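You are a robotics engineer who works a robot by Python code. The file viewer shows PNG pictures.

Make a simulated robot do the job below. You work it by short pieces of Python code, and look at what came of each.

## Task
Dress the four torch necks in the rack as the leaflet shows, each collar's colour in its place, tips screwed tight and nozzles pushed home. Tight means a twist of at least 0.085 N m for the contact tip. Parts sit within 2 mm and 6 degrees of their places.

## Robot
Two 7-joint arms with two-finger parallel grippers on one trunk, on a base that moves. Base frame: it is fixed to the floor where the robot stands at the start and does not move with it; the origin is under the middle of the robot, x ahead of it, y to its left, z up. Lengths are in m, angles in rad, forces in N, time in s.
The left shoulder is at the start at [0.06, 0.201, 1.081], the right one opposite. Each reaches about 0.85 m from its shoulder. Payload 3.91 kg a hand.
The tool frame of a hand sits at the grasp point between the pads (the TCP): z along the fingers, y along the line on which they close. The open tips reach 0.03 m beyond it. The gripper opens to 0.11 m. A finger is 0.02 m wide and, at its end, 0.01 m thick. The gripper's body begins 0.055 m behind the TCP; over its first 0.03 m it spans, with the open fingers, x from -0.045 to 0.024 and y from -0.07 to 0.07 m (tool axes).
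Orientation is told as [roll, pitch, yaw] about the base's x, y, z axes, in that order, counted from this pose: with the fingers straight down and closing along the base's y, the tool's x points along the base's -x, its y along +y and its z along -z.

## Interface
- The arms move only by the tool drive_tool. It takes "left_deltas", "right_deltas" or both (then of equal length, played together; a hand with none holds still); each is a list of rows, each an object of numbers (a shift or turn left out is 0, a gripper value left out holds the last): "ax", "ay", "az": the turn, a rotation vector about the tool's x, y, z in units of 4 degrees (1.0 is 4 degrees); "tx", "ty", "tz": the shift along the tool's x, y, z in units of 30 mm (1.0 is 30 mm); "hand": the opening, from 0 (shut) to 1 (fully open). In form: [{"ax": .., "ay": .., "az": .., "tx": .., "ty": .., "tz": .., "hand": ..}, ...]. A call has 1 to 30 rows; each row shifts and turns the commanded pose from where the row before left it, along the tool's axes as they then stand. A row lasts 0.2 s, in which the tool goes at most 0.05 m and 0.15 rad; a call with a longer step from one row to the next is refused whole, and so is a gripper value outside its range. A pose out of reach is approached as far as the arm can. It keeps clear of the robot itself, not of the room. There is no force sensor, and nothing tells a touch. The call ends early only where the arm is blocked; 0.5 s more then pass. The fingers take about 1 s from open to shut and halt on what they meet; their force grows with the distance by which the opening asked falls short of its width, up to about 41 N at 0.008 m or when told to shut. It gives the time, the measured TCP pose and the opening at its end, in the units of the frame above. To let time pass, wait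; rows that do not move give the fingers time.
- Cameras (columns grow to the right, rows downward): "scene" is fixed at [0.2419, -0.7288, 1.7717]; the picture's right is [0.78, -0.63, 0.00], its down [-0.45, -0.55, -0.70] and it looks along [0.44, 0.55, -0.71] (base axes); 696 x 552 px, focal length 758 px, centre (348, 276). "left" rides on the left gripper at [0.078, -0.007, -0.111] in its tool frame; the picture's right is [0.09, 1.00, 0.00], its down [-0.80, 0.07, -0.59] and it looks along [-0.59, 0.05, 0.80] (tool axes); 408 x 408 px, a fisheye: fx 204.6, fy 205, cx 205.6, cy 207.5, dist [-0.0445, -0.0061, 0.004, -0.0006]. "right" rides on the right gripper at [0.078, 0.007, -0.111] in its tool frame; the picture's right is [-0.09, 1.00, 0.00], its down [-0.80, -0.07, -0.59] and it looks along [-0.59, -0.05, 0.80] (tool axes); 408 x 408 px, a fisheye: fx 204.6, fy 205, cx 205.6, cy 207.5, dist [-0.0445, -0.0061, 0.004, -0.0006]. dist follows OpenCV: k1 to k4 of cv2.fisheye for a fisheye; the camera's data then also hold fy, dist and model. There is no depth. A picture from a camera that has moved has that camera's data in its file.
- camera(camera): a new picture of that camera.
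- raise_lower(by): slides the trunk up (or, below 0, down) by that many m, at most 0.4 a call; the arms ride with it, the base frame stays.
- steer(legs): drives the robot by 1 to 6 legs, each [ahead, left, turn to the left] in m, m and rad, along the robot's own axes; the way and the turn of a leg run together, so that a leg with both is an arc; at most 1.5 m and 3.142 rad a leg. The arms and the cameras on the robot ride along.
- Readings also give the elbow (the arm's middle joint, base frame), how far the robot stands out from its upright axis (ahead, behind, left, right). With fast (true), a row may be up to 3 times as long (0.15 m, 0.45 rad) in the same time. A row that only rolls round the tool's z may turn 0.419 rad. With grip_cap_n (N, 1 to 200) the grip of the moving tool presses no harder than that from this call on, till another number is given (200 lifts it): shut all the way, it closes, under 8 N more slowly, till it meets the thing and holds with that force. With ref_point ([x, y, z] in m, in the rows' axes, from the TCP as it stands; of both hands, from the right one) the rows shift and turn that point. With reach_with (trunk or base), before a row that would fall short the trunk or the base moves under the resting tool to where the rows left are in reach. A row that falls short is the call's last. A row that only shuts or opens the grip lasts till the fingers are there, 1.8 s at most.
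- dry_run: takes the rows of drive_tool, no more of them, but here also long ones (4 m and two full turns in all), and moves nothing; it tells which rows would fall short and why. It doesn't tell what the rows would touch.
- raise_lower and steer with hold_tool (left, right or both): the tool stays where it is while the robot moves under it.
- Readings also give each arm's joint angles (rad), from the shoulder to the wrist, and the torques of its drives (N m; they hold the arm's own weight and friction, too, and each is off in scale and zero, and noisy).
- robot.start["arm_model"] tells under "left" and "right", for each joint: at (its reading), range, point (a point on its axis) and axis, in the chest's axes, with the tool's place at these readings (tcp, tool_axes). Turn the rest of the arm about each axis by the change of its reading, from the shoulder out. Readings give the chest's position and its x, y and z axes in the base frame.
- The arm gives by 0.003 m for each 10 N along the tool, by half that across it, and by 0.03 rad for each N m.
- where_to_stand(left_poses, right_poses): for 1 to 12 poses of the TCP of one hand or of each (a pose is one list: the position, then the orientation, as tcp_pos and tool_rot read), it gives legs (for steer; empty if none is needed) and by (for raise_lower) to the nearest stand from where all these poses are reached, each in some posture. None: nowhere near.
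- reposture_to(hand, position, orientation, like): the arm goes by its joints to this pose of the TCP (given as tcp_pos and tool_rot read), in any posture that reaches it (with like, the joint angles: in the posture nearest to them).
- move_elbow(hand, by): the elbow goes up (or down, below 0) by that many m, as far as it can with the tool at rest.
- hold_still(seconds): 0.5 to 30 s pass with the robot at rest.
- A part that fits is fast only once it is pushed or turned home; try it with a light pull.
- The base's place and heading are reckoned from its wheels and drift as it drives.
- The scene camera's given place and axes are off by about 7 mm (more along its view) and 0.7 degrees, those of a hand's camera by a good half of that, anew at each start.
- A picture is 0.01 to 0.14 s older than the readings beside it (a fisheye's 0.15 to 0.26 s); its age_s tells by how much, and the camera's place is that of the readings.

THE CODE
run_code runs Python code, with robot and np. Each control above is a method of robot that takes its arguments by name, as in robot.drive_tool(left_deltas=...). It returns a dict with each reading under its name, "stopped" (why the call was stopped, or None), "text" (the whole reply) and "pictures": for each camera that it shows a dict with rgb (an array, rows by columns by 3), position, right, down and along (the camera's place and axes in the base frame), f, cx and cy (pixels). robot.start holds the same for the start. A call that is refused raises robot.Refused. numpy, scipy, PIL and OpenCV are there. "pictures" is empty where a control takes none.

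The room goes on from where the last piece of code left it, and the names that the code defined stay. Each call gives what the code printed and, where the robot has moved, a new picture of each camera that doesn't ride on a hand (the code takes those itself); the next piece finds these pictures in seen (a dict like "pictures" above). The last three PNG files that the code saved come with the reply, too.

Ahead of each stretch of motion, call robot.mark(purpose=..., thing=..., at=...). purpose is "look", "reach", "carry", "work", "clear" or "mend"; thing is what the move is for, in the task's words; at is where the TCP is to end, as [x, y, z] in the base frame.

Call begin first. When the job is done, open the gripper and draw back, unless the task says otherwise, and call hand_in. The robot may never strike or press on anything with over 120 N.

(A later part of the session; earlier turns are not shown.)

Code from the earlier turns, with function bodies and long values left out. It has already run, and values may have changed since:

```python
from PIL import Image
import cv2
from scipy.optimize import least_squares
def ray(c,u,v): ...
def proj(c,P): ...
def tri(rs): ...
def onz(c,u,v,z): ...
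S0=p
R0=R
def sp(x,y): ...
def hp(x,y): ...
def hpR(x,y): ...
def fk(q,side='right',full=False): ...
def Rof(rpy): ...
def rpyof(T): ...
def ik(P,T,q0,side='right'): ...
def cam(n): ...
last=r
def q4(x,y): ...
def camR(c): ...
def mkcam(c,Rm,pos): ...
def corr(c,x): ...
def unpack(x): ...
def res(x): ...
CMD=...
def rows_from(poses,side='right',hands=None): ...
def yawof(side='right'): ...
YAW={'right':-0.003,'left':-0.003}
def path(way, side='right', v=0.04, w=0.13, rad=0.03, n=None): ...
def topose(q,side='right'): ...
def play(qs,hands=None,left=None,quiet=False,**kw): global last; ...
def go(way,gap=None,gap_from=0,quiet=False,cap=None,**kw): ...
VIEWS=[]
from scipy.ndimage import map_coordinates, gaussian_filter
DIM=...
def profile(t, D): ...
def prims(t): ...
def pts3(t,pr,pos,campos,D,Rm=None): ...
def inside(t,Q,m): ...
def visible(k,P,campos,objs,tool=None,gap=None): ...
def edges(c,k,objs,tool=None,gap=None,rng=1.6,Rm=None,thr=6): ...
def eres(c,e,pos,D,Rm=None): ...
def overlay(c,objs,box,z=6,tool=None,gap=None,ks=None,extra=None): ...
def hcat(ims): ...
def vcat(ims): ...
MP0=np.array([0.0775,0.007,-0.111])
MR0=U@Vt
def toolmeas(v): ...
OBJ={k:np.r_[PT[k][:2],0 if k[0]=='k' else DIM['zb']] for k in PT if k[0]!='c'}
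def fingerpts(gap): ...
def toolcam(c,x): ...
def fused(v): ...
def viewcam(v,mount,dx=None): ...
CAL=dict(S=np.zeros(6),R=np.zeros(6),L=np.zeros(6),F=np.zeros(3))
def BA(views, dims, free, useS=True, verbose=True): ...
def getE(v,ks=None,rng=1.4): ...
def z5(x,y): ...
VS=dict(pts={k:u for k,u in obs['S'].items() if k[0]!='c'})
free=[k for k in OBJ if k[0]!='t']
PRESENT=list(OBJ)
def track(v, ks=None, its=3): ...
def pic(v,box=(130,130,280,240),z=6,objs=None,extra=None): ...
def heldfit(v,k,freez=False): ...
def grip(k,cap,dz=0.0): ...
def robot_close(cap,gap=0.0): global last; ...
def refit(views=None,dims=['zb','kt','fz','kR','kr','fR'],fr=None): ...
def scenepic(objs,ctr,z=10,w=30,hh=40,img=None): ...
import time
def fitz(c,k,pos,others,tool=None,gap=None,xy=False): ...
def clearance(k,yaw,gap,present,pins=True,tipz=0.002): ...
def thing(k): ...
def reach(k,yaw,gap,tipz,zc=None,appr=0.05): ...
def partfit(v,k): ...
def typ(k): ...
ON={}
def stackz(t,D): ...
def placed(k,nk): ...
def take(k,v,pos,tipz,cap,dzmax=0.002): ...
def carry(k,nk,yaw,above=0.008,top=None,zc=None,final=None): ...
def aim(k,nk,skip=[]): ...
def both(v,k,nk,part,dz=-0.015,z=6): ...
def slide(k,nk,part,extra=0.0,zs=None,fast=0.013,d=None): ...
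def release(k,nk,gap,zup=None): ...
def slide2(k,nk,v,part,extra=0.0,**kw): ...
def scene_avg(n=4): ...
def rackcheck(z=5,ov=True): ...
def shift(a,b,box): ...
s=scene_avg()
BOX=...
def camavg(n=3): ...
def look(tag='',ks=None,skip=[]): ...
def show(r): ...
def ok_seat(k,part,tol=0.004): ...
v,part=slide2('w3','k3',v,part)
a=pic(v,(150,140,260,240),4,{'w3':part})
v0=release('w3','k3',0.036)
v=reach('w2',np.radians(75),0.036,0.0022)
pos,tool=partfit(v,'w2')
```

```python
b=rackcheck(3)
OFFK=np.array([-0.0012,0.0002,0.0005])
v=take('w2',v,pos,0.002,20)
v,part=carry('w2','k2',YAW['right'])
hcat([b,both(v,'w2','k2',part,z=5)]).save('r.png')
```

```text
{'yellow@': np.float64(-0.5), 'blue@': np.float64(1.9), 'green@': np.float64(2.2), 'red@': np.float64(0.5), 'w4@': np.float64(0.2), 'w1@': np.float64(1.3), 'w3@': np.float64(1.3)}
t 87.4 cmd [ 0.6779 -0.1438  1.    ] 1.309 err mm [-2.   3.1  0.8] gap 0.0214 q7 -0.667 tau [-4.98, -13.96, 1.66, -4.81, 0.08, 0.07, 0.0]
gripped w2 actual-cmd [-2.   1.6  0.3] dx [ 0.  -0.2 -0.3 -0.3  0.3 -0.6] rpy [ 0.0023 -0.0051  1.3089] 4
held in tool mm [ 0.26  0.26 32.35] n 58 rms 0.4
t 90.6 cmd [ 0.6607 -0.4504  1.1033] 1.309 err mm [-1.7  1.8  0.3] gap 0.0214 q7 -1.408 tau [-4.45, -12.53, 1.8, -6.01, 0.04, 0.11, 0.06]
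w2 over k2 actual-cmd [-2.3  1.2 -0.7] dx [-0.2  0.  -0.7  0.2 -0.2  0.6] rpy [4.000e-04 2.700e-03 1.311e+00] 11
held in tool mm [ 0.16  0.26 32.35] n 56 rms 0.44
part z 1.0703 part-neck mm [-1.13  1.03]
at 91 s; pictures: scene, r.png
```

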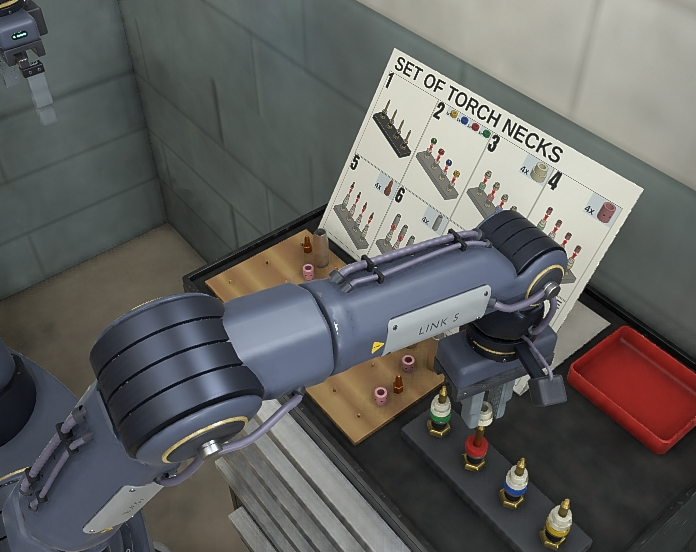

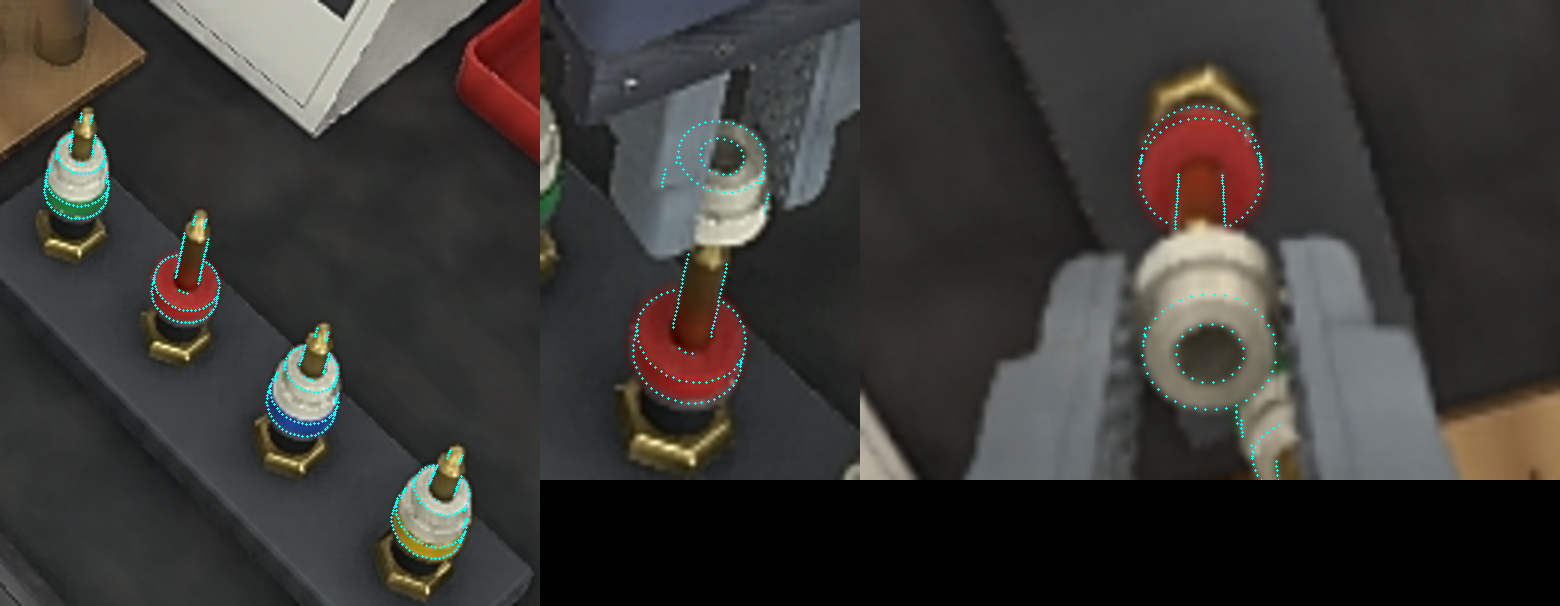

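```python
v,part=slide2('w2','k2',v,part); a=pic(v,(150,140,260,240),4,{'w2':part}); a.save('r.png'); ok_seat('w2',part)
v0=release('w2','k2',0.034)
OFFG=np.array([-0.002,0.0008,0.001])
v=reach('p4',0.0,0.028,0.005)
pos,tool=partfit(v,'p4')
hcat([a,pic(v0,(150,90,270,190),4),pic(v,(130,130,280,230),4)]).save('r.png')
```

```text
t 92.5 cmd [ 0.6617 -0.451   1.0486] 1.309 err mm [-1.6  1.5  3.2] gap 0.0205 q7 -1.396 tau [-4.59, -10.99, 1.66, -4.39, 0.38, -0.27, 0.01]
w2 seated actual-cmd [-1.7  1.4  2. ] dx [-0.2 -0.1 -0.9  0.5  0.1  0.3] rpy [-6.0000e-04  6.0000e-04  1.3095e+00] 6
held in tool mm [-0.19  0.13 32.35] n 50 rms 0.51
part z - seat mm 0.8 part-neck [0.75 0.93] slip mm [-0.5 -0.1  0. ]
cleared k2 actual-cmd [-1.2  0.6 -1.6] dx [ 0.  -0.1 -1.6 -0.6  0.2  0.2] rpy [0.     0.0017 1.3095] 11
w2 height over its seat mm 0.8
t 97.4 cmd [ 0.6393 -0.3096  1.002 ] 0.0 err mm [-2.8  1.8  1.5] gap 0.0285 q7 0.241 tau [-4.36, -11.14, 0.9, -4.96, 0.05, -0.04, 0.04]
at p4 actual-cmd [-1.4  1.2  1.7] dx [ 1.2 -0.1  0.7  2.9 -0.2 -1.5] rpy [-0.0003  0.0041  0.0018] 6
p4 seen-map mm [-0.2  0.1  0. ] in tool [ 0.7 -0.4 35.7]
at 97 s; pictures: scene, r.png
```

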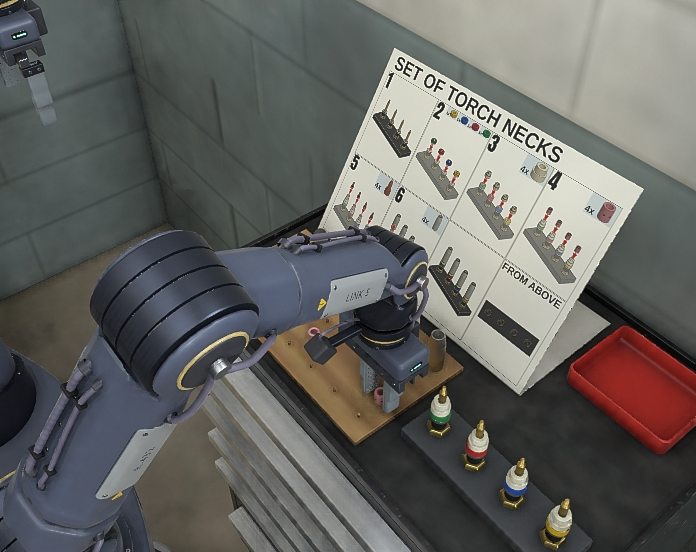

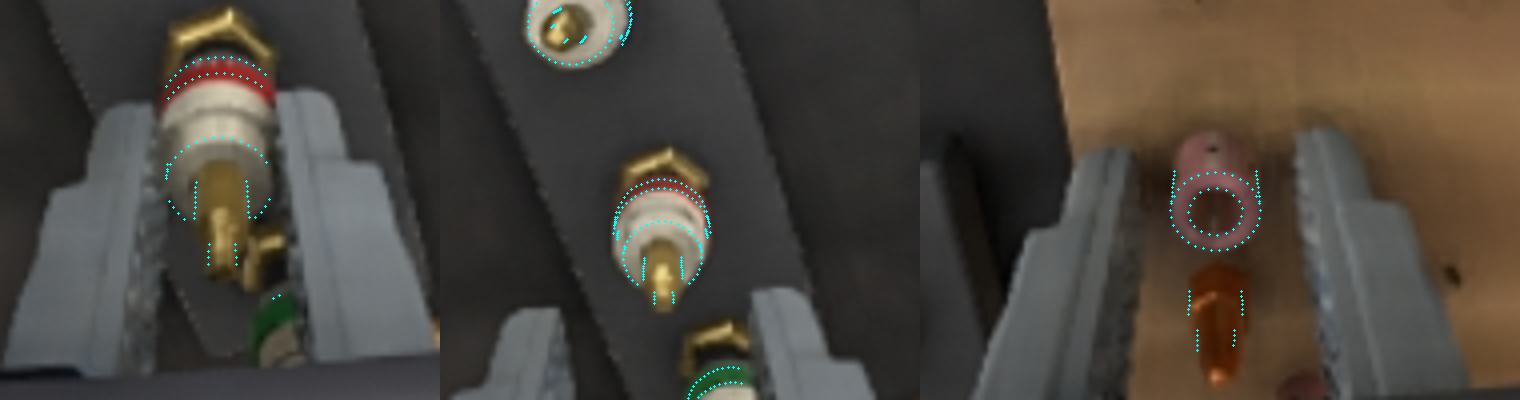

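```python
_profile=profile
def profile(t,D):
    s,c=_profile(t,D)
    if t=='w': c=c+[(0,D['wR'])]
    if t=='p': c=c+[(0,D['pR'])]
    return s,c
def visible(k,P,campos,objs,tool=None,gap=None):
    d=campos-P; d=d/np.linalg.norm(d,axis=1,keepdims=True)
    Q=P[:,None]+d[:,None]*np.arange(0.001,0.10,0.001)[None,:,None]
    vis=~inside(typ(k),Q-objs[k],-0.0002).any(1)
    for j,pj in objs.items():
        dist=np.linalg.norm((pj-objs[k])[:2])
        if j!=k and dist<0.13:
            vis&=~inside(typ(j),Q[:,1:]-pj,0.0008).any(1)
            if dist<0.002 and typ(k)=='col' and typ(j)=='w': vis&=P[:,2]<objs[k][2]+DIM['colH']-1e-4
    if tool is not None:
        Q=P[:,None]+(campos-P)[:,None]*np.linspace(0,0.9,150)[None,:,None]
        Qt=(Q-tool[0])@tool[1]; ay=np.abs(Qt[...,1]); zt=Qt[...,2]
        f=(np.abs(Qt[...,0])<0.0115)&(ay>gap/2-0.0006)&(ay<gap/2+np.where(zt>0.003,0.0125,0.019))&(zt<0.031)&(zt>-0.07)
        b=(Qt[...,0]<0.026)&(Qt[...,0]>-.05)&(ay<0.072)&(zt<-0.053)&(zt>-0.12)
        vis&=~(f|b).any(1)
    return vis
def occlude_held(v):
    # drop edge points that lie near the held part in the picture
    if ' over ' not in v['tag'] and 'seated' not in v['tag']: return
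    tc=corr(mkcam(R0,MR0,MP0),CAL['R']); k=v['tag'].split()[0]; segs,_=profile(typ(k),DIM)
    zz=np.linspace(0,segs[-1][1],8); th=np.linspace(0,6.3,16); rr=max(s_[2] for s_ in segs)+0.0018
    hull=cv2.convexHull(proj(tc,np.array([[rr*np.cos(a),rr*np.sin(a),0.033-z] for z in zz for a in th])).astype(np.float32))
    for e in v['E']:
        ok=np.array([cv2.pointPolygonTest(hull,(float(u),float(w)),False)<0 for u,w in e['uv']])
        for key in ('pr','uv','n','w'): e[key]=e[key][ok]
    v['E']=[e for e in v['E'] if len(e['w'])>3]
_getE=getE
def getE(v,ks=None,rng=1.4):
    _getE(v,ks,rng); occlude_held(v)
DIM['wh']=0.008
use=[q for q in VIEWS if q['tag'] in ('start','above yellow','at yellow','over k4','at blue','blue over k3','at green','green over k1','at red','red over k2','w4 over k4','w1 over k1','w3 over k3','cleared k1','cleared k2','cleared k3','w2 over k2','at p4','at w3')]
print(len(use)); t0=time.time()
for it in range(2):
    for q in use: getE(q)
    Sc=corr(S0,CAL['S']); O0={k:OBJ[k] for k in OBJ if '@' not in k}; VS['E']=[e for e in [edges(Sc,k,O0,rng=1.4) for k in free] if e is not None]
    BA(use,['zb','wH','pH','colH','colR','fz','kt','wR','wr','pR','nH'],free,verbose=it==1); print(time.time()-t0)
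print({k:OBJ[k][:2].round(4).tolist() for k in ['k1','k2','k3','k4']})
```

```text
22
13.752866744995117
rms 0.416 R [-0.6  3.1  7.3  1.5  9.7  5.1] sd [0.2 0.6 0.8 0.8 0.7 0.8] S [ 4.4 -2.   6.9 -1.3 -1.8  4.1] F [ 0.7 -0.5 -0.7]
cam in tool [ 0.0708  0.0058 -0.107 ] {'zb': (np.float64(967.0), np.float64(1.0)), 'wH': (np.float64(17.9), np.float64(0.1)), 'pH': (np.float64(18.0), np.float64(0.1)), 'colH': (np.float64(9.3), np.float64(0.1)), 'colR': (np.float64(12.3), np.float64(0.0)), 'fz': (np.float64(1008.6), np.float64(1.0)), 'kt': (np.float64(1063.2), np.float64(1.1)), 'wR': (np.float64(11.3), np.float64(0.0)), 'wr': (np.float64(9.2), np.float64(0.0)), 'pR': (np.float64(7.9), np.float64(0.0)), 'nH': (np.float64(62.6), np.float64(0.1))}
dx [[-0.2, -0.3, -0.2, -0.5, 0.3, 0.3], [-0.5, 0.0, -0.4, 0.5, 0.3, -0.6], [0.6, 0.2, -0.2, 0.5, -0.1, -1.1], [-0.1, -0.4, 0.2, -0.3, -0.1, 0.3], [0.2, -0.3, -0.1, -0.4, -0.3, -0.4], [0.7, 0.3, 1.4, 0.1, -0.3, -1.2]]
26.91114068031311
{'k1': [0.6598, -0.3902], 'k2': [0.6593, -0.4502], 'k3': [0.6588, -0.5103], 'k4': [0.658, -0.5705]}
at 97 s; pictures: none, as the robot has not moved
```

```python
pos,tool=partfit(v,'p4')
OFFK=np.array([-0.0014,0.0006,0.0])
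v=take('p4',v,pos,0.005,20)
v,part=carry('p4','k4',YAW['right'])
both(v,'p4','k4',part,z=5).save('r.png')
```

```text
p4 seen-map mm [-0.1 -0.   0. ] in tool [-0.  -0.4 37.4]
t 98.8 cmd [ 0.6391 -0.3101  1.    ] 0.0 err mm [-2.4  1.7  2. ] gap 0.0153 q7 0.236 tau [-4.25, -10.97, 1.06, -4.32, 0.06, 0.01, 0.08]
gripped p4 actual-cmd [-1.8  1.4  1.2] dx [ 0.  -0.2 -0.7  0.4  0.  -0.3] rpy [0.0021 0.0028 0.0013] 8
held in tool mm [-8.100e-01  3.000e-02  3.424e+01] n 45 rms 0.26
t 101.0 cmd [ 0.6586 -0.5711  1.1055] 0.0 err mm [-2.2 -0.1  1.2] gap 0.0153 q7 -0.464 tau [-4.71, -15.4, 0.32, -5.93, 0.0, -0.05, 0.06]
p4 over k4 actual-cmd [-1.6  0.6  1.2] dx [ 0.4  0.4  0.2  0.7 -0.1 -0.5] rpy [0.0039 0.0015 0.0015] 12
held in tool mm [-0.77  0.21 34.24] n 52 rms 0.34
part z 1.0725 part-neck mm [-0.32  0.26]
at 101 s; pictures: scene, r.png
```

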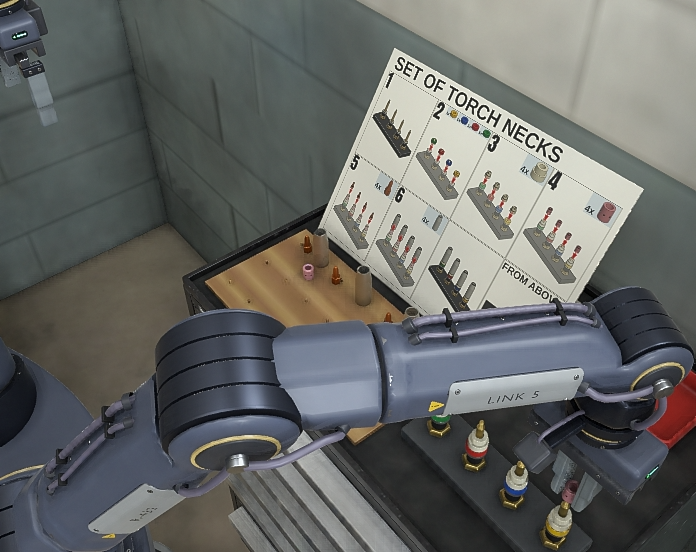

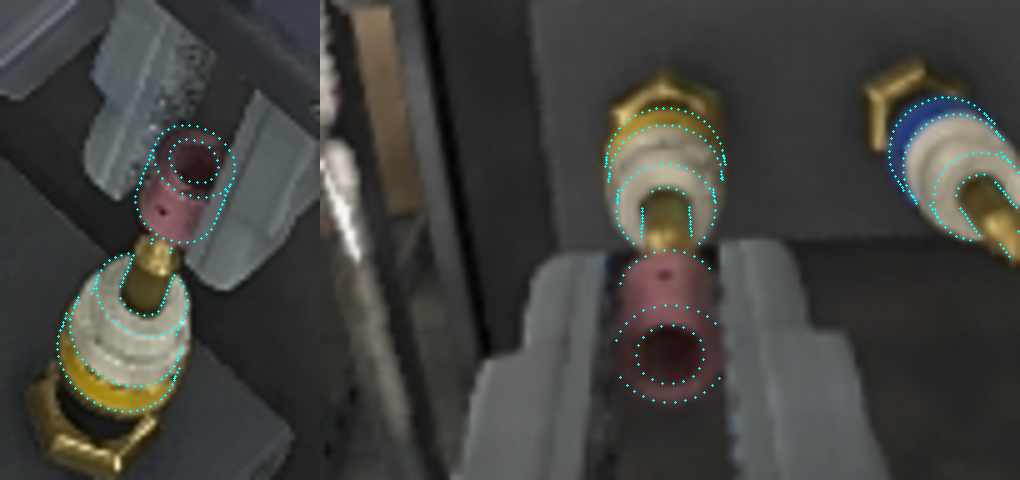

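```python
def slide2(k,nk,v,part,extra=0.0,**kw):
    d=(OBJ[nk]-part)[:2]+0.3*(v['off'][:2]-np.array([-0.0015,0.0006]))
    return slide(k,nk,part,extra=extra-(v['off'][2]-0.0017),d=d,**kw)
v,part=slide2('p4','k4',v,part); a=pic(v,(150,140,260,240),4,{'p4':part}); a.save('r.png'); ok_seat('p4',part)
v0=release('p4','k4',0.028)
OFFG=np.array([-0.002,0.0012,0.0015])
v=reach('p3',0.0,0.028,0.005)
pos,tool=partfit(v,'p3')
hcat([a,pic(v0,(150,110,270,210),4),pic(v,(130,130,280,230),4)]).save('r.png')
```

```text
t 102.6 cmd [ 0.6589 -0.5714  1.0683] 0.0 err mm [-2.   2.6  1.8] gap 0.0153 q7 -0.457 tau [-3.8, -14.0, 0.44, -4.78, 0.11, -0.05, 0.05]
p4 seated actual-cmd [-1.2  1.9  3. ] dx [ 0.5 -0.3  1.1  0.  -0.3  1.3] rpy [0.0023 0.0037 0.0026] 9
held in tool mm [-0.73  0.12 34.24] n 39 rms 0.36
part z - seat mm 1.3 part-neck [0.27 1.15] slip mm [ 0.1  0.1 -0. ]
cleared k4 actual-cmd [-0.7  2.3 -0.6] dx [ 0.4  0.  -0.9  0.1 -0.4 -0.1] rpy [0.002  0.0026 0.0023] 12
p4 height over its seat mm -0.3
t 107.0 cmd [ 0.7013 -0.293   1.0005] 0.0 err mm [-2.1  3.4  1. ] gap 0.0281 q7 0.209 tau [-5.18, -14.44, 1.28, -5.19, 0.1, 0.02, 0.01]
at p3 actual-cmd [-1.9  2.1  1.1] dx [ 0.1 -0.3  0.4 -0.8  0.1 -1. ] rpy [-0.      0.0035  0.0012] 12
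p3 seen-map mm [ 0.  -0.2  0. ] in tool [-0.1 -1.1 34.6]
at 107 s; pictures: scene, r.png
```

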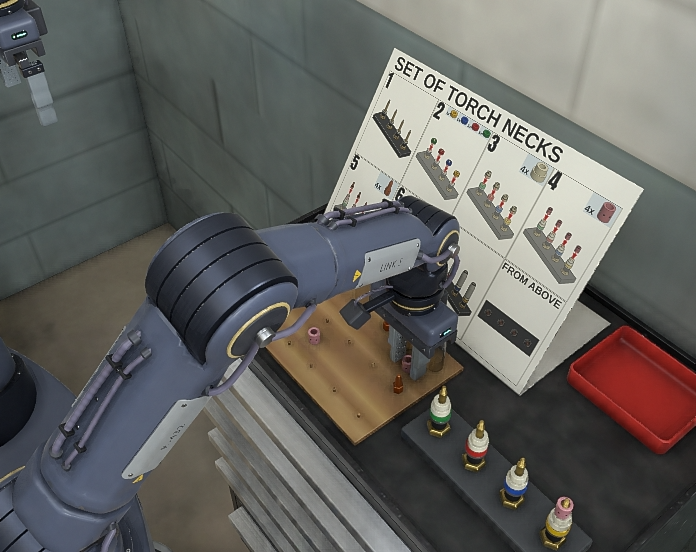

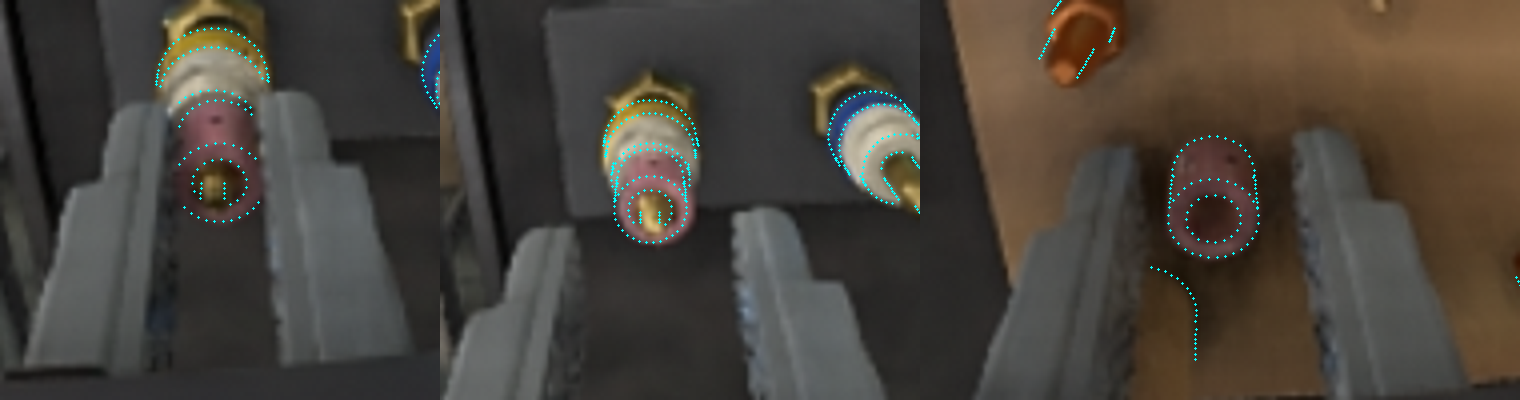

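```python
s=scene_avg(6); Sc=corr(s,CAL['S']); o={j:OBJ[j] for j in PRESENT if j[0]=='k' or j in ON}
print({j:round((fitz(Sc,j,OBJ[j],{i:o[i] for i in o if i!=j})[2]-OBJ[j][2])*1e3,1) for j in ON})
bx=(535,488,585,552)
ex=np.array([np.r_[OBJ['k4'][:2],z] for z in (1.055,1.06,1.065)])
hcat([overlay(Sc,{},bx,10),overlay(Sc,o,bx,10,extra=ex),overlay(corr(S0,CAL['S']),{},bx,10,extra=ex)]).save('r.png')
c0=viewcam(v0,CAL['R'])[0]; vs=[q for q in VIEWS if q['tag']=='seated k4'][0]
hcat([overlay(c0,{},(165,130,215,180),10,extra=ex),overlay(viewcam(vs,CAL['R'])[0],{},(180,180,230,230),10,extra=ex)]).save('r2.png')
```

```text
{'yellow@': np.float64(-0.3), 'blue@': np.float64(-3.8), 'green@': np.float64(-1.7), 'red@': np.float64(-3.0), 'w4@': np.float64(0.3), 'w1@': np.float64(0.4), 'w3@': np.float64(-0.4), 'w2@': np.float64(0.4), 'p4@': np.float64(0.1)}
at 107 s; pictures: r.png, r2.png
```

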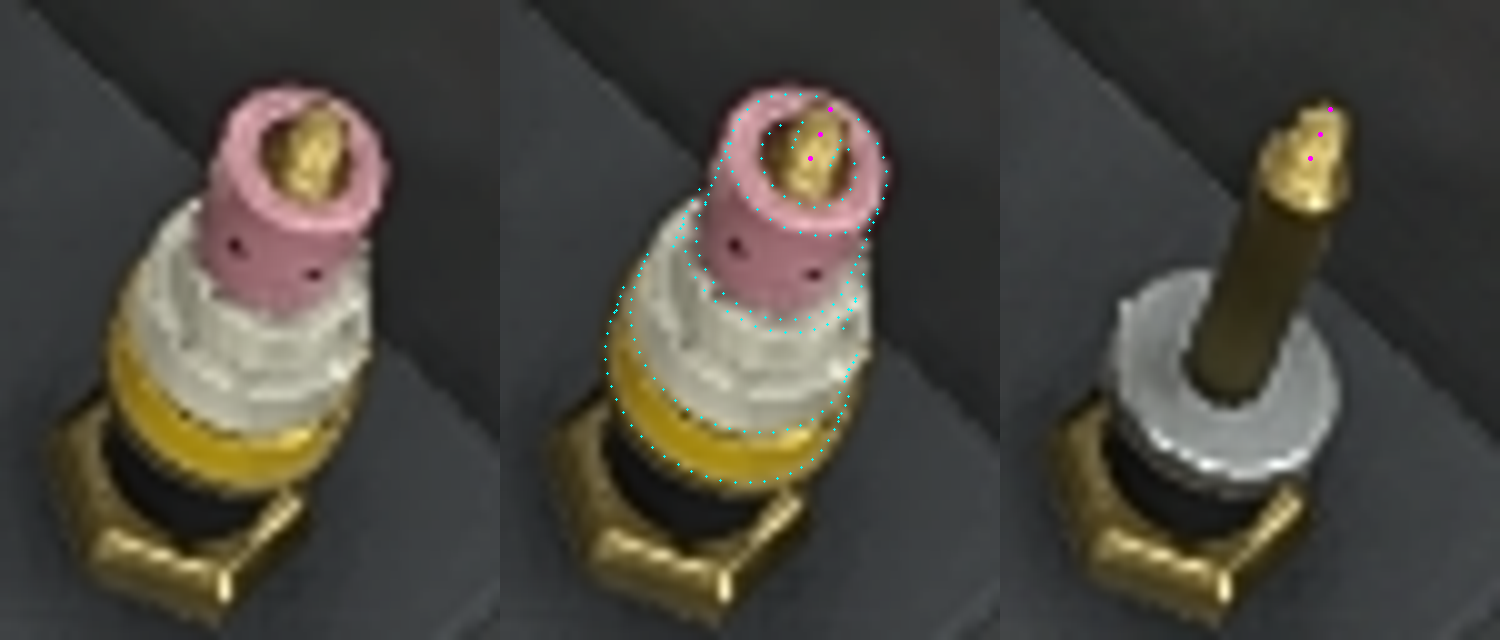

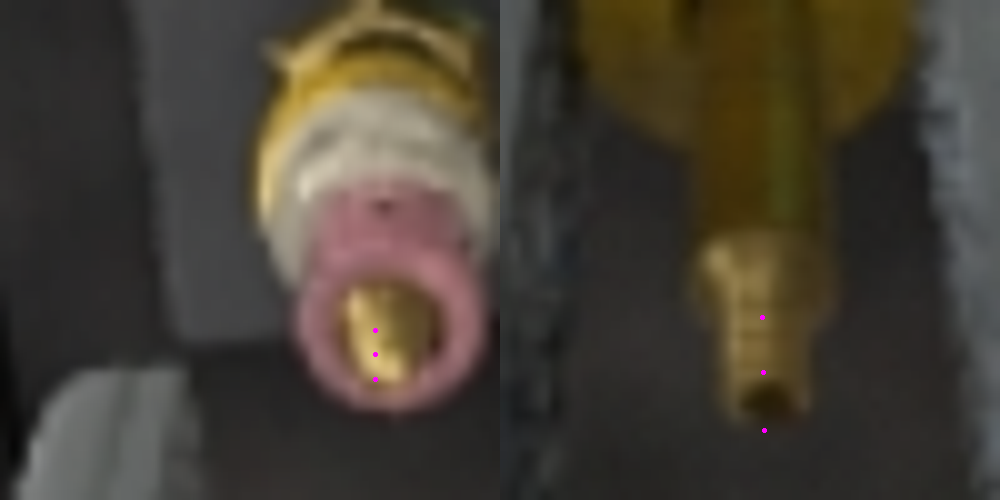

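```python
def neckfit(v,nk,verbose=True):
    # place of the neck and its stack as this very view sees it
    c,tool=viewcam(v,CAL['R']); ks=[j for j in v['present'] if j==nk or ON.get(j)==nk]; d=np.zeros(3)
    for it in range(3):
        objs={j:OBJ[j]+(d if j in ks else 0) for j in v['present']}
        w=dict(tag=v['tag'],E=[e for e in [edges(c,j,objs,tool,v['r']['right_finger_gap'],rng=2.0 if it==0 else 1.2) for j in ks] if e is not None]); occlude_held(w)
        def f(x):
            o=np.concatenate([eres(c,e,OBJ[e['k']]+np.r_[x,0],DIM)/0.35 for e in w['E']]); return o/(1+(o/1.5)**2)**0.25
        d[:2]=least_squares(f,d[:2],x_scale=1e-3).x
    if verbose: print(nk,'seen-map mm',(d[:2]*1e3).round(2))
    return OBJ[nk]+d
OFFK=np.array([-0.0013,0.001,0.0])
v=take('p3',v,pos,0.005,20)
v,part=carry('p3','k3',YAW['right']); nk=neckfit(v,'k3')
both(v,'p3','k3',part,z=5).save('r.png')
```

```text
t 108.6 cmd [ 0.7012 -0.294   1.0009] 0.0 err mm [-1.9  1.8  0.9] gap 0.0152 q7 0.206 tau [-5.2, -13.55, 0.78, -4.77, 0.09, -0.01, 0.02]
gripped p3 actual-cmd [-1.9  1.3  1.4] dx [ 0.2 -0.6  0.4 -0.4  0.2 -1. ] rpy [-0.001   0.0065  0.0013] 12
held in tool mm [-0.9  -0.06 35.29] n 44 rms 0.2
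t 110.8 cmd [ 0.6592 -0.5113  1.1065] 0.0 err mm [-1.   0.8 -0.8] gap 0.0152 q7 -0.321 tau [-4.9, -13.86, 0.51, -5.85, -0.03, -0.04, 0.04]
p3 over k3 actual-cmd [-1.7  1.   1. ] dx [-0.1  0.2  2.   0.4 -0.6  0.1] rpy [0.0013 0.0039 0.0019] 13
held in tool mm [-0.85  0.17 35.29] n 50 rms 0.32
part z 1.0722 part-neck mm [-0.57  0.31]
k3 seen-map mm [-0.2  0.1]
at 111 s; pictures: scene, r.png
```

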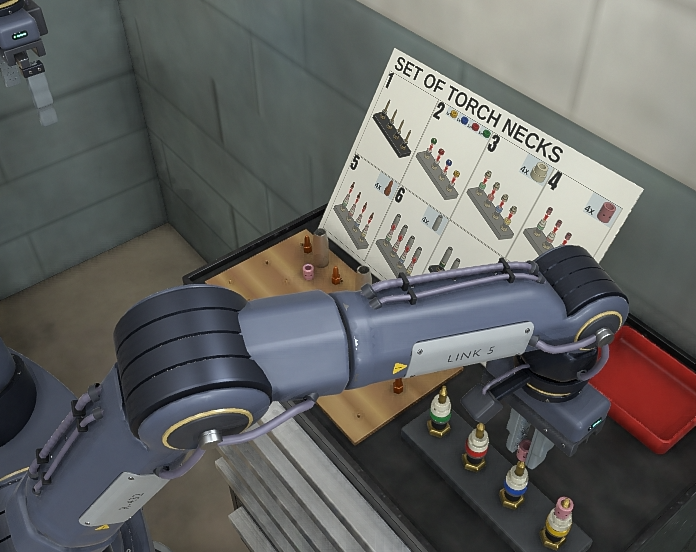

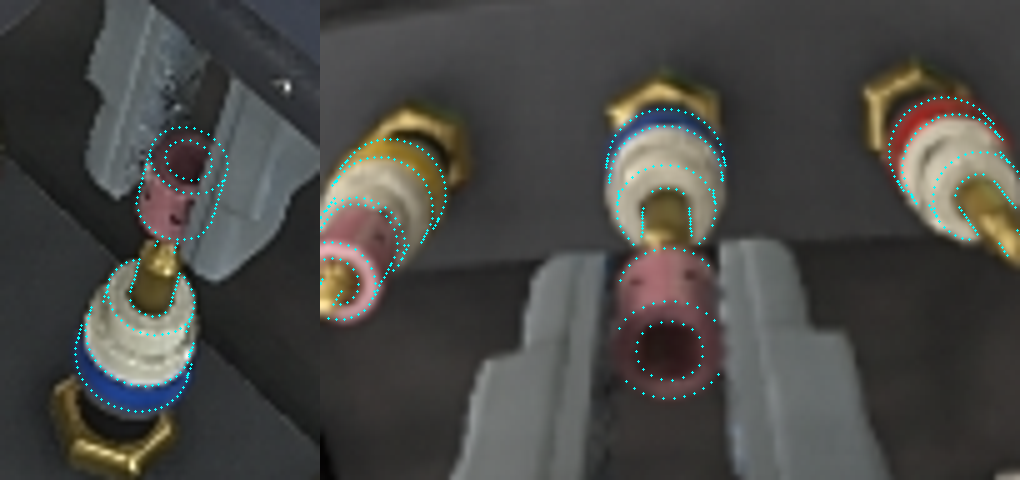

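```python
v,part=slide2('p3','k3',v,part); a=pic(v,(150,140,260,240),4,{'p3':part}); a.save('r.png'); ok_seat('p3',part)
v0=release('p3','k3',0.028)
OFFG=np.array([-0.0019,0.0016,0.0012])
v=reach('p2',0.0,0.028,0.005)
pos,tool=partfit(v,'p2'); b=pic(v,(150,130,260,230),4)
assert np.linalg.norm((pos-tool[0])[:2])<0.003
v=take('p2',v,pos,0.005,20)
v,part=carry('p2','k2',YAW['right']); nk=neckfit(v,'k2')
hcat([a,b,both(v,'p2','k2',part,z=4)]).save('r.png')
```

```text
t 112.5 cmd [ 0.6597 -0.5114  1.0694] 0.0 err mm [-0.9  1.8  1.1] gap 0.0152 q7 -0.318 tau [-3.02, -12.04, 0.19, -4.95, -0.07, -0.04, -0.03]
p3 seated actual-cmd [-1.1  1.2  1.9] dx [-0.3 -0.6  0.4 -0.7 -0.3 -0.3] rpy [-0.0001  0.0025  0.0017] 9
held in tool mm [-0.46  0.47 35.29] n 46 rms 0.54
part z - seat mm 0.2 part-neck [0.21 0.56] slip mm [ 0.4  0.5 -0. ]
cleared k3 actual-cmd [-1.7  1.3 -0.4] dx [-0.7 -0.5 -1.4 -0.4 -0.5 -0.9] rpy [0.0013 0.0034 0.002 ] 12
p3 height over its seat mm 0.7
t 117.5 cmd [ 0.6345 -0.1769  1.0008] 0.0 err mm [-2.8  2.8  1.4] gap 0.0279 q7 0.559 tau [-4.3, -12.32, 1.13, -4.95, 0.1, -0.01, -0.02]
at p2 actual-cmd [-2.   2.6  1.3] dx [ 0.1  0.4  0.3  0.1 -0.2 -0.5] rpy [0.0012 0.0031 0.0012] 4
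p2 seen-map mm [-0.1 -0.   0. ] in tool [-0.1 -1.  35.1]
t 119.0 cmd [ 0.6345 -0.1779  1.0007] 0.0 err mm [-2.9  3.4  1.4] gap 0.0144 q7 0.559 tau [-3.89, -11.59, 1.09, -5.53, 0.08, 0.13, -0.05]
gripped p2 actual-cmd [-2.8  2.6  1.3] dx [-0.5 -0.3  0.1 -0.  -0.1 -0.6] rpy [-0.0011  0.0079  0.0007] 3
held in tool mm [-1.1   0.57 35.  ] n 43 rms 0.31
t 121.5 cmd [ 0.6595 -0.4517  1.1062] 0.0 err mm [-0.2  1.3  1. ] gap 0.0144 q7 -0.164 tau [-4.4, -12.75, 0.7, -5.72, -0.01, 0.0, 0.07]
p2 over k2 actual-cmd [-1.7  0.6  0.9] dx [-0.2  0.1 -0.1 -0.  -0.5 -0.4] rpy [-0.0012  0.0016  0.0015] 13
held in tool mm [-1.17  0.06 35.  ] n 50 rms 0.31
part z 1.0721 part-neck mm [-0.38 -0.99]
k2 seen-map mm [ 0.39 -0.51]
at 121 s; pictures: scene, r.png
```

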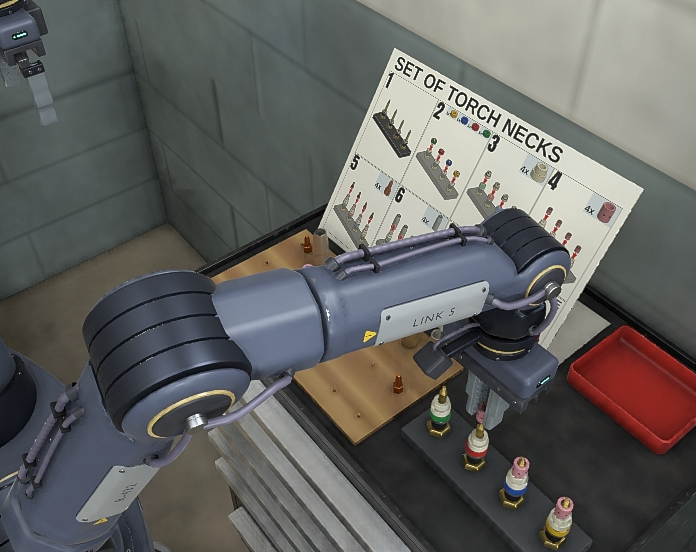

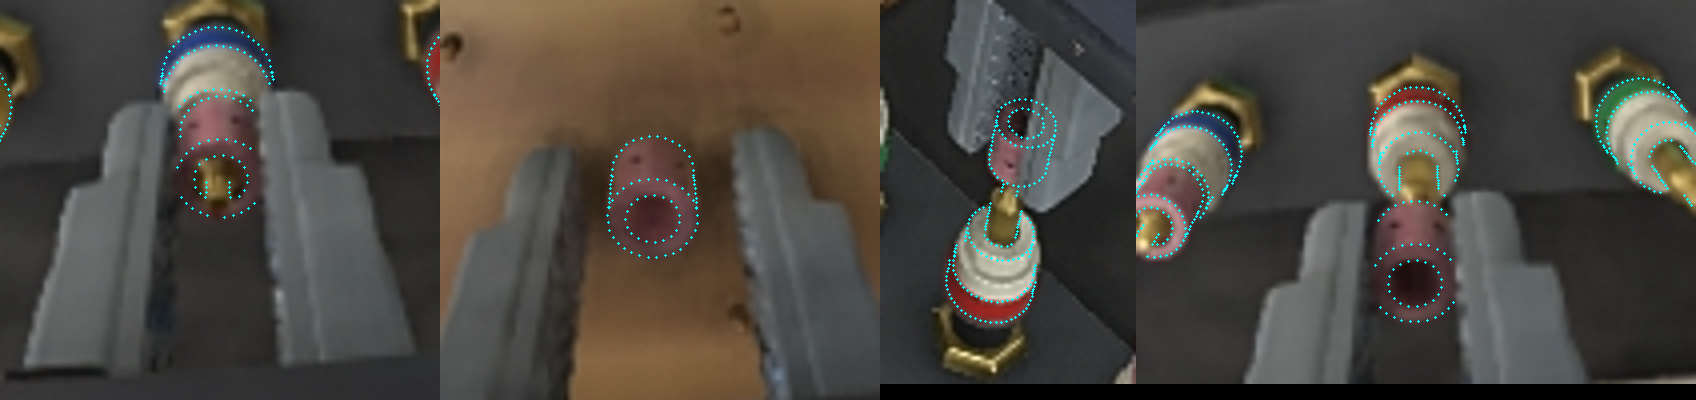

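```python
v,part=slide2('p2','k2',v,part+(OBJ['k2']-nk)*0.6); a=pic(v,(150,140,260,240),4,{'p2':part}); a.save('r.png'); ok_seat('p2',part)
v0=release('p2','k2',0.028)
OFFG=np.array([-0.002,0.0022,0.0012])
v=reach('p1',0.0,0.028,0.005)
pos,tool=partfit(v,'p1'); b=pic(v,(110,130,300,240),4)
hcat([a,b,rackcheck(3)]).save('r.png')
```

```text
t 123.1 cmd [ 0.6601 -0.4511  1.0691] 0.0 err mm [-0.9  1.7  2.3] gap 0.0144 q7 -0.157 tau [-4.07, -11.27, 0.63, -4.35, 0.02, 0.12, 0.08]
p2 seated actual-cmd [-1.9  0.7  2. ] dx [-0.3 -0.4 -0.3  1.  -0.5 -0.2] rpy [-0.0007  0.0012  0.001 ] 12
held in tool mm [-0.76  0.05 35.  ] n 44 rms 0.41
part z - seat mm 0.3 part-neck [-0.48 -0.14] slip mm [ 0.3 -0.5  0. ]
cleared k2 actual-cmd [-2.3  1.  -0.7] dx [-0.2  0.2 -1.4  0.5 -0.6 -0.5] rpy [-0.0022  0.0004  0.001 ] 12
p2 height over its seat mm 0.3
t 127.7 cmd [ 0.7029 -0.0738  1.0008] 0.0 err mm [-2.4  2.5 -0.6] gap 0.0283 q7 0.618 tau [-4.97, -16.81, 0.89, -5.37, 0.03, -0.02, 0.01]
at p1 actual-cmd [-2.3  2.8  0.9] dx [-0.2  0.7  1.  -0.7  0.1 -0.5] rpy [-0.0042  0.0005 -0.0001] 4
p1 seen-map mm [-0.3  0.   0. ] in tool [-0.  -0.4 34.7]
{'yellow@': np.float64(-0.4), 'blue@': np.float64(-3.7), 'green@': np.float64(-1.7), 'red@': np.float64(-2.9), 'w4@': np.float64(0.2), 'w1@': np.float64(0.3), 'w3@': np.float64(-0.2), 'w2@': np.float64(1.3), 'p4@': np.float64(0.0), 'p3@': np.float64(-0.1), 'p2@': np.float64(-0.1)}
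at 128 s; pictures: scene, r.png
```

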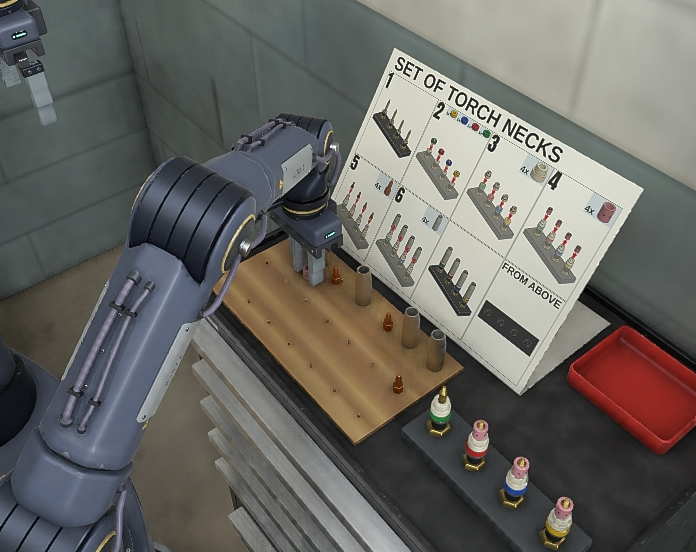

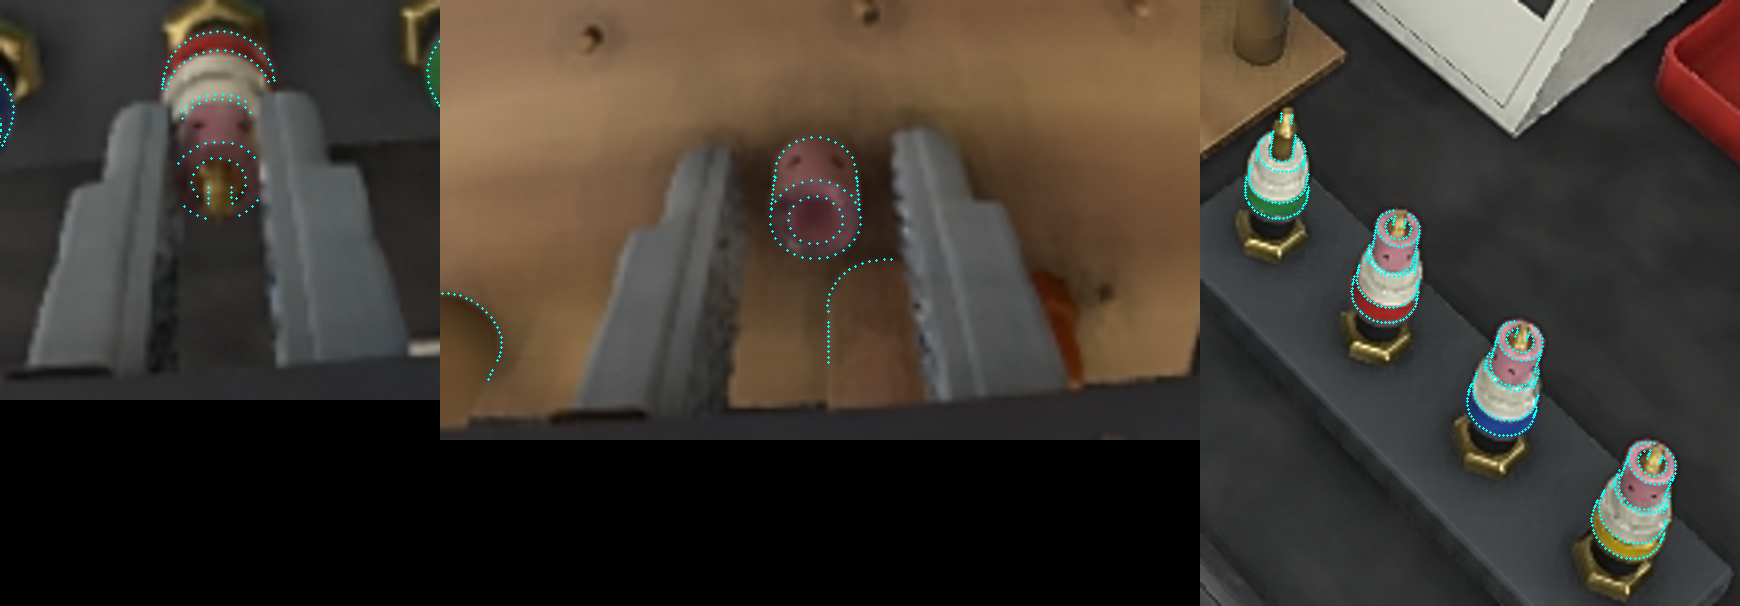

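```python
OFFK=np.array([-0.0017,0.001,0.0005])
v=take('p1',v,pos,0.005,20)
v,part=carry('p1','k1',YAW['right']); nk=neckfit(v,'k1')
both(v,'p1','k1',part,z=4).save('r.png')
```

```text
t 129.2 cmd [ 0.7029 -0.0744  1.0011] 0.0 err mm [-2.4  1.9  0. ] gap 0.0141 q7 0.618 tau [-5.64, -16.49, 1.06, -5.67, 0.06, 0.07, 0.03]
gripped p1 actual-cmd [-2.7  2.6  0.8] dx [-0.5  0.8 -0.1 -0.2  0.3  0.2] rpy [-0.0038  0.0024 -0.0004] 3
held in tool mm [-0.55  0.18 34.9 ] n 38 rms 0.34
t 131.9 cmd [ 0.661  -0.3913  1.1056] 0.0 err mm [-2.   0.6  1.2] gap 0.0141 q7 -0.014 tau [-4.65, -11.88, 1.15, -5.62, 0.02, 0.0, 0.05]
p1 over k1 actual-cmd [-1.6  0.5  0.9] dx [ 0.7  0.1 -0.4  1.2 -1.1 -1.2] rpy [-0.0015  0.0009  0.0003] 15
held in tool mm [-5.20e-01 -3.00e-02  3.49e+01] n 42 rms 0.34
part z 1.0716 part-neck mm [ 0.02 -0.81]
k1 seen-map mm [-0.26  0.21]
at 132 s; pictures: scene, r.png
```

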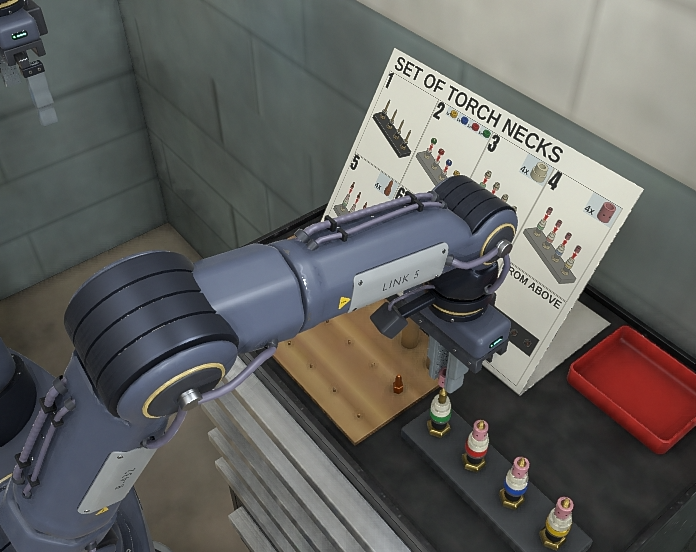

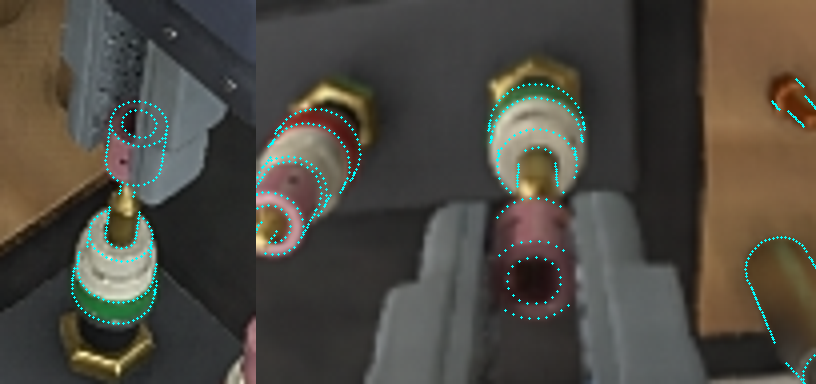

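```python
v,part=slide2('p1','k1',v,part); a=pic(v,(150,140,260,240),4,{'p1':part}); a.save('r.png'); ok_seat('p1',part)
v0=release('p1','k1',0.026)
def crop_at(c,P,w=16,z=10):
    u,vv=proj(c,P)[0]; return overlay(c,{},(u-w,vv-w,u+w,vv+w),z)
rowsim=[]
for tk in ['t4','t3','t2','t1']:
    cand=[]
    for q in VIEWS:
        c,tool=viewcam(q,CAL['R']); P,_=pts3('t',prims('t'),OBJ[tk],c['position'],DIM)
        fr=visible(tk,P,c['position'],{j:OBJ[j] for j in q['present']},tool,q['r']['right_finger_gap']).mean(); u=proj(c,OBJ[tk]+[0,0,.015])[0]
        if fr>0.7 and 20<u[0]<388 and 20<u[1]<388 and 'gripped' not in q['tag']: cand.append((np.linalg.norm(c['position']-OBJ[tk]),q))
    cand.sort(key=lambda t:t[0]); print(tk,[(round(d,3),q['tag']) for d,q in cand[:4]])
    rowsim.append(hcat([crop_at(corr(S0,CAL['S']),OBJ[tk]+[0,0,.015])]+[crop_at(viewcam(q,CAL['R'])[0],OBJ[tk]+[0,0,.015]) for d,q in cand[:4]]))
vcat(rowsim).save('r.png')
```

```text
t 133.6 cmd [ 0.6609 -0.3906  1.069 ] 0.0 err mm [-1.5  1.6  1.8] gap 0.0141 q7 -0.007 tau [-3.42, -9.05, 0.69, -4.42, 0.14, 0.36, 0.0]
p1 seated actual-cmd [-1.9  0.8  1.7] dx [-0.2 -0.3 -0.2  0.1  0.1  0.7] rpy [-0.0034 -0.0018  0.0004] 14
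held in tool mm [-0.46 -0.32 34.9 ] n 33 rms 0.53
part z - seat mm -0.0 part-neck [-0.29 -0.05] slip mm [ 0.1 -0.5 -0. ]
cleared k1 actual-cmd [-2.6  1.1 -1. ] dx [-0.3 -0.3 -1.6  0.6 -0.5 -0.9] rpy [-0.0019 -0.0009 -0.0004] 15
p1 height over its seat mm -0.3
t4 [(np.float64(0.142), 'at blue'), (np.float64(0.149), 'at p3'), (np.float64(0.175), 'at p4'), (np.float64(0.22), 'w1 seated')]
t3 [(np.float64(0.157), 'at w2'), (np.float64(0.159), 'at w3'), (np.float64(0.182), 'at p3'), (np.float64(0.233), 'at p1')]
t2 [(np.float64(0.16), 'at green'), (np.float64(0.246), 'at p3'), (np.float64(0.373), 'p1 seated'), (np.float64(0.393), 'w1 over k1')]
t1 []
at 135 s; pictures: scene, r.png
```

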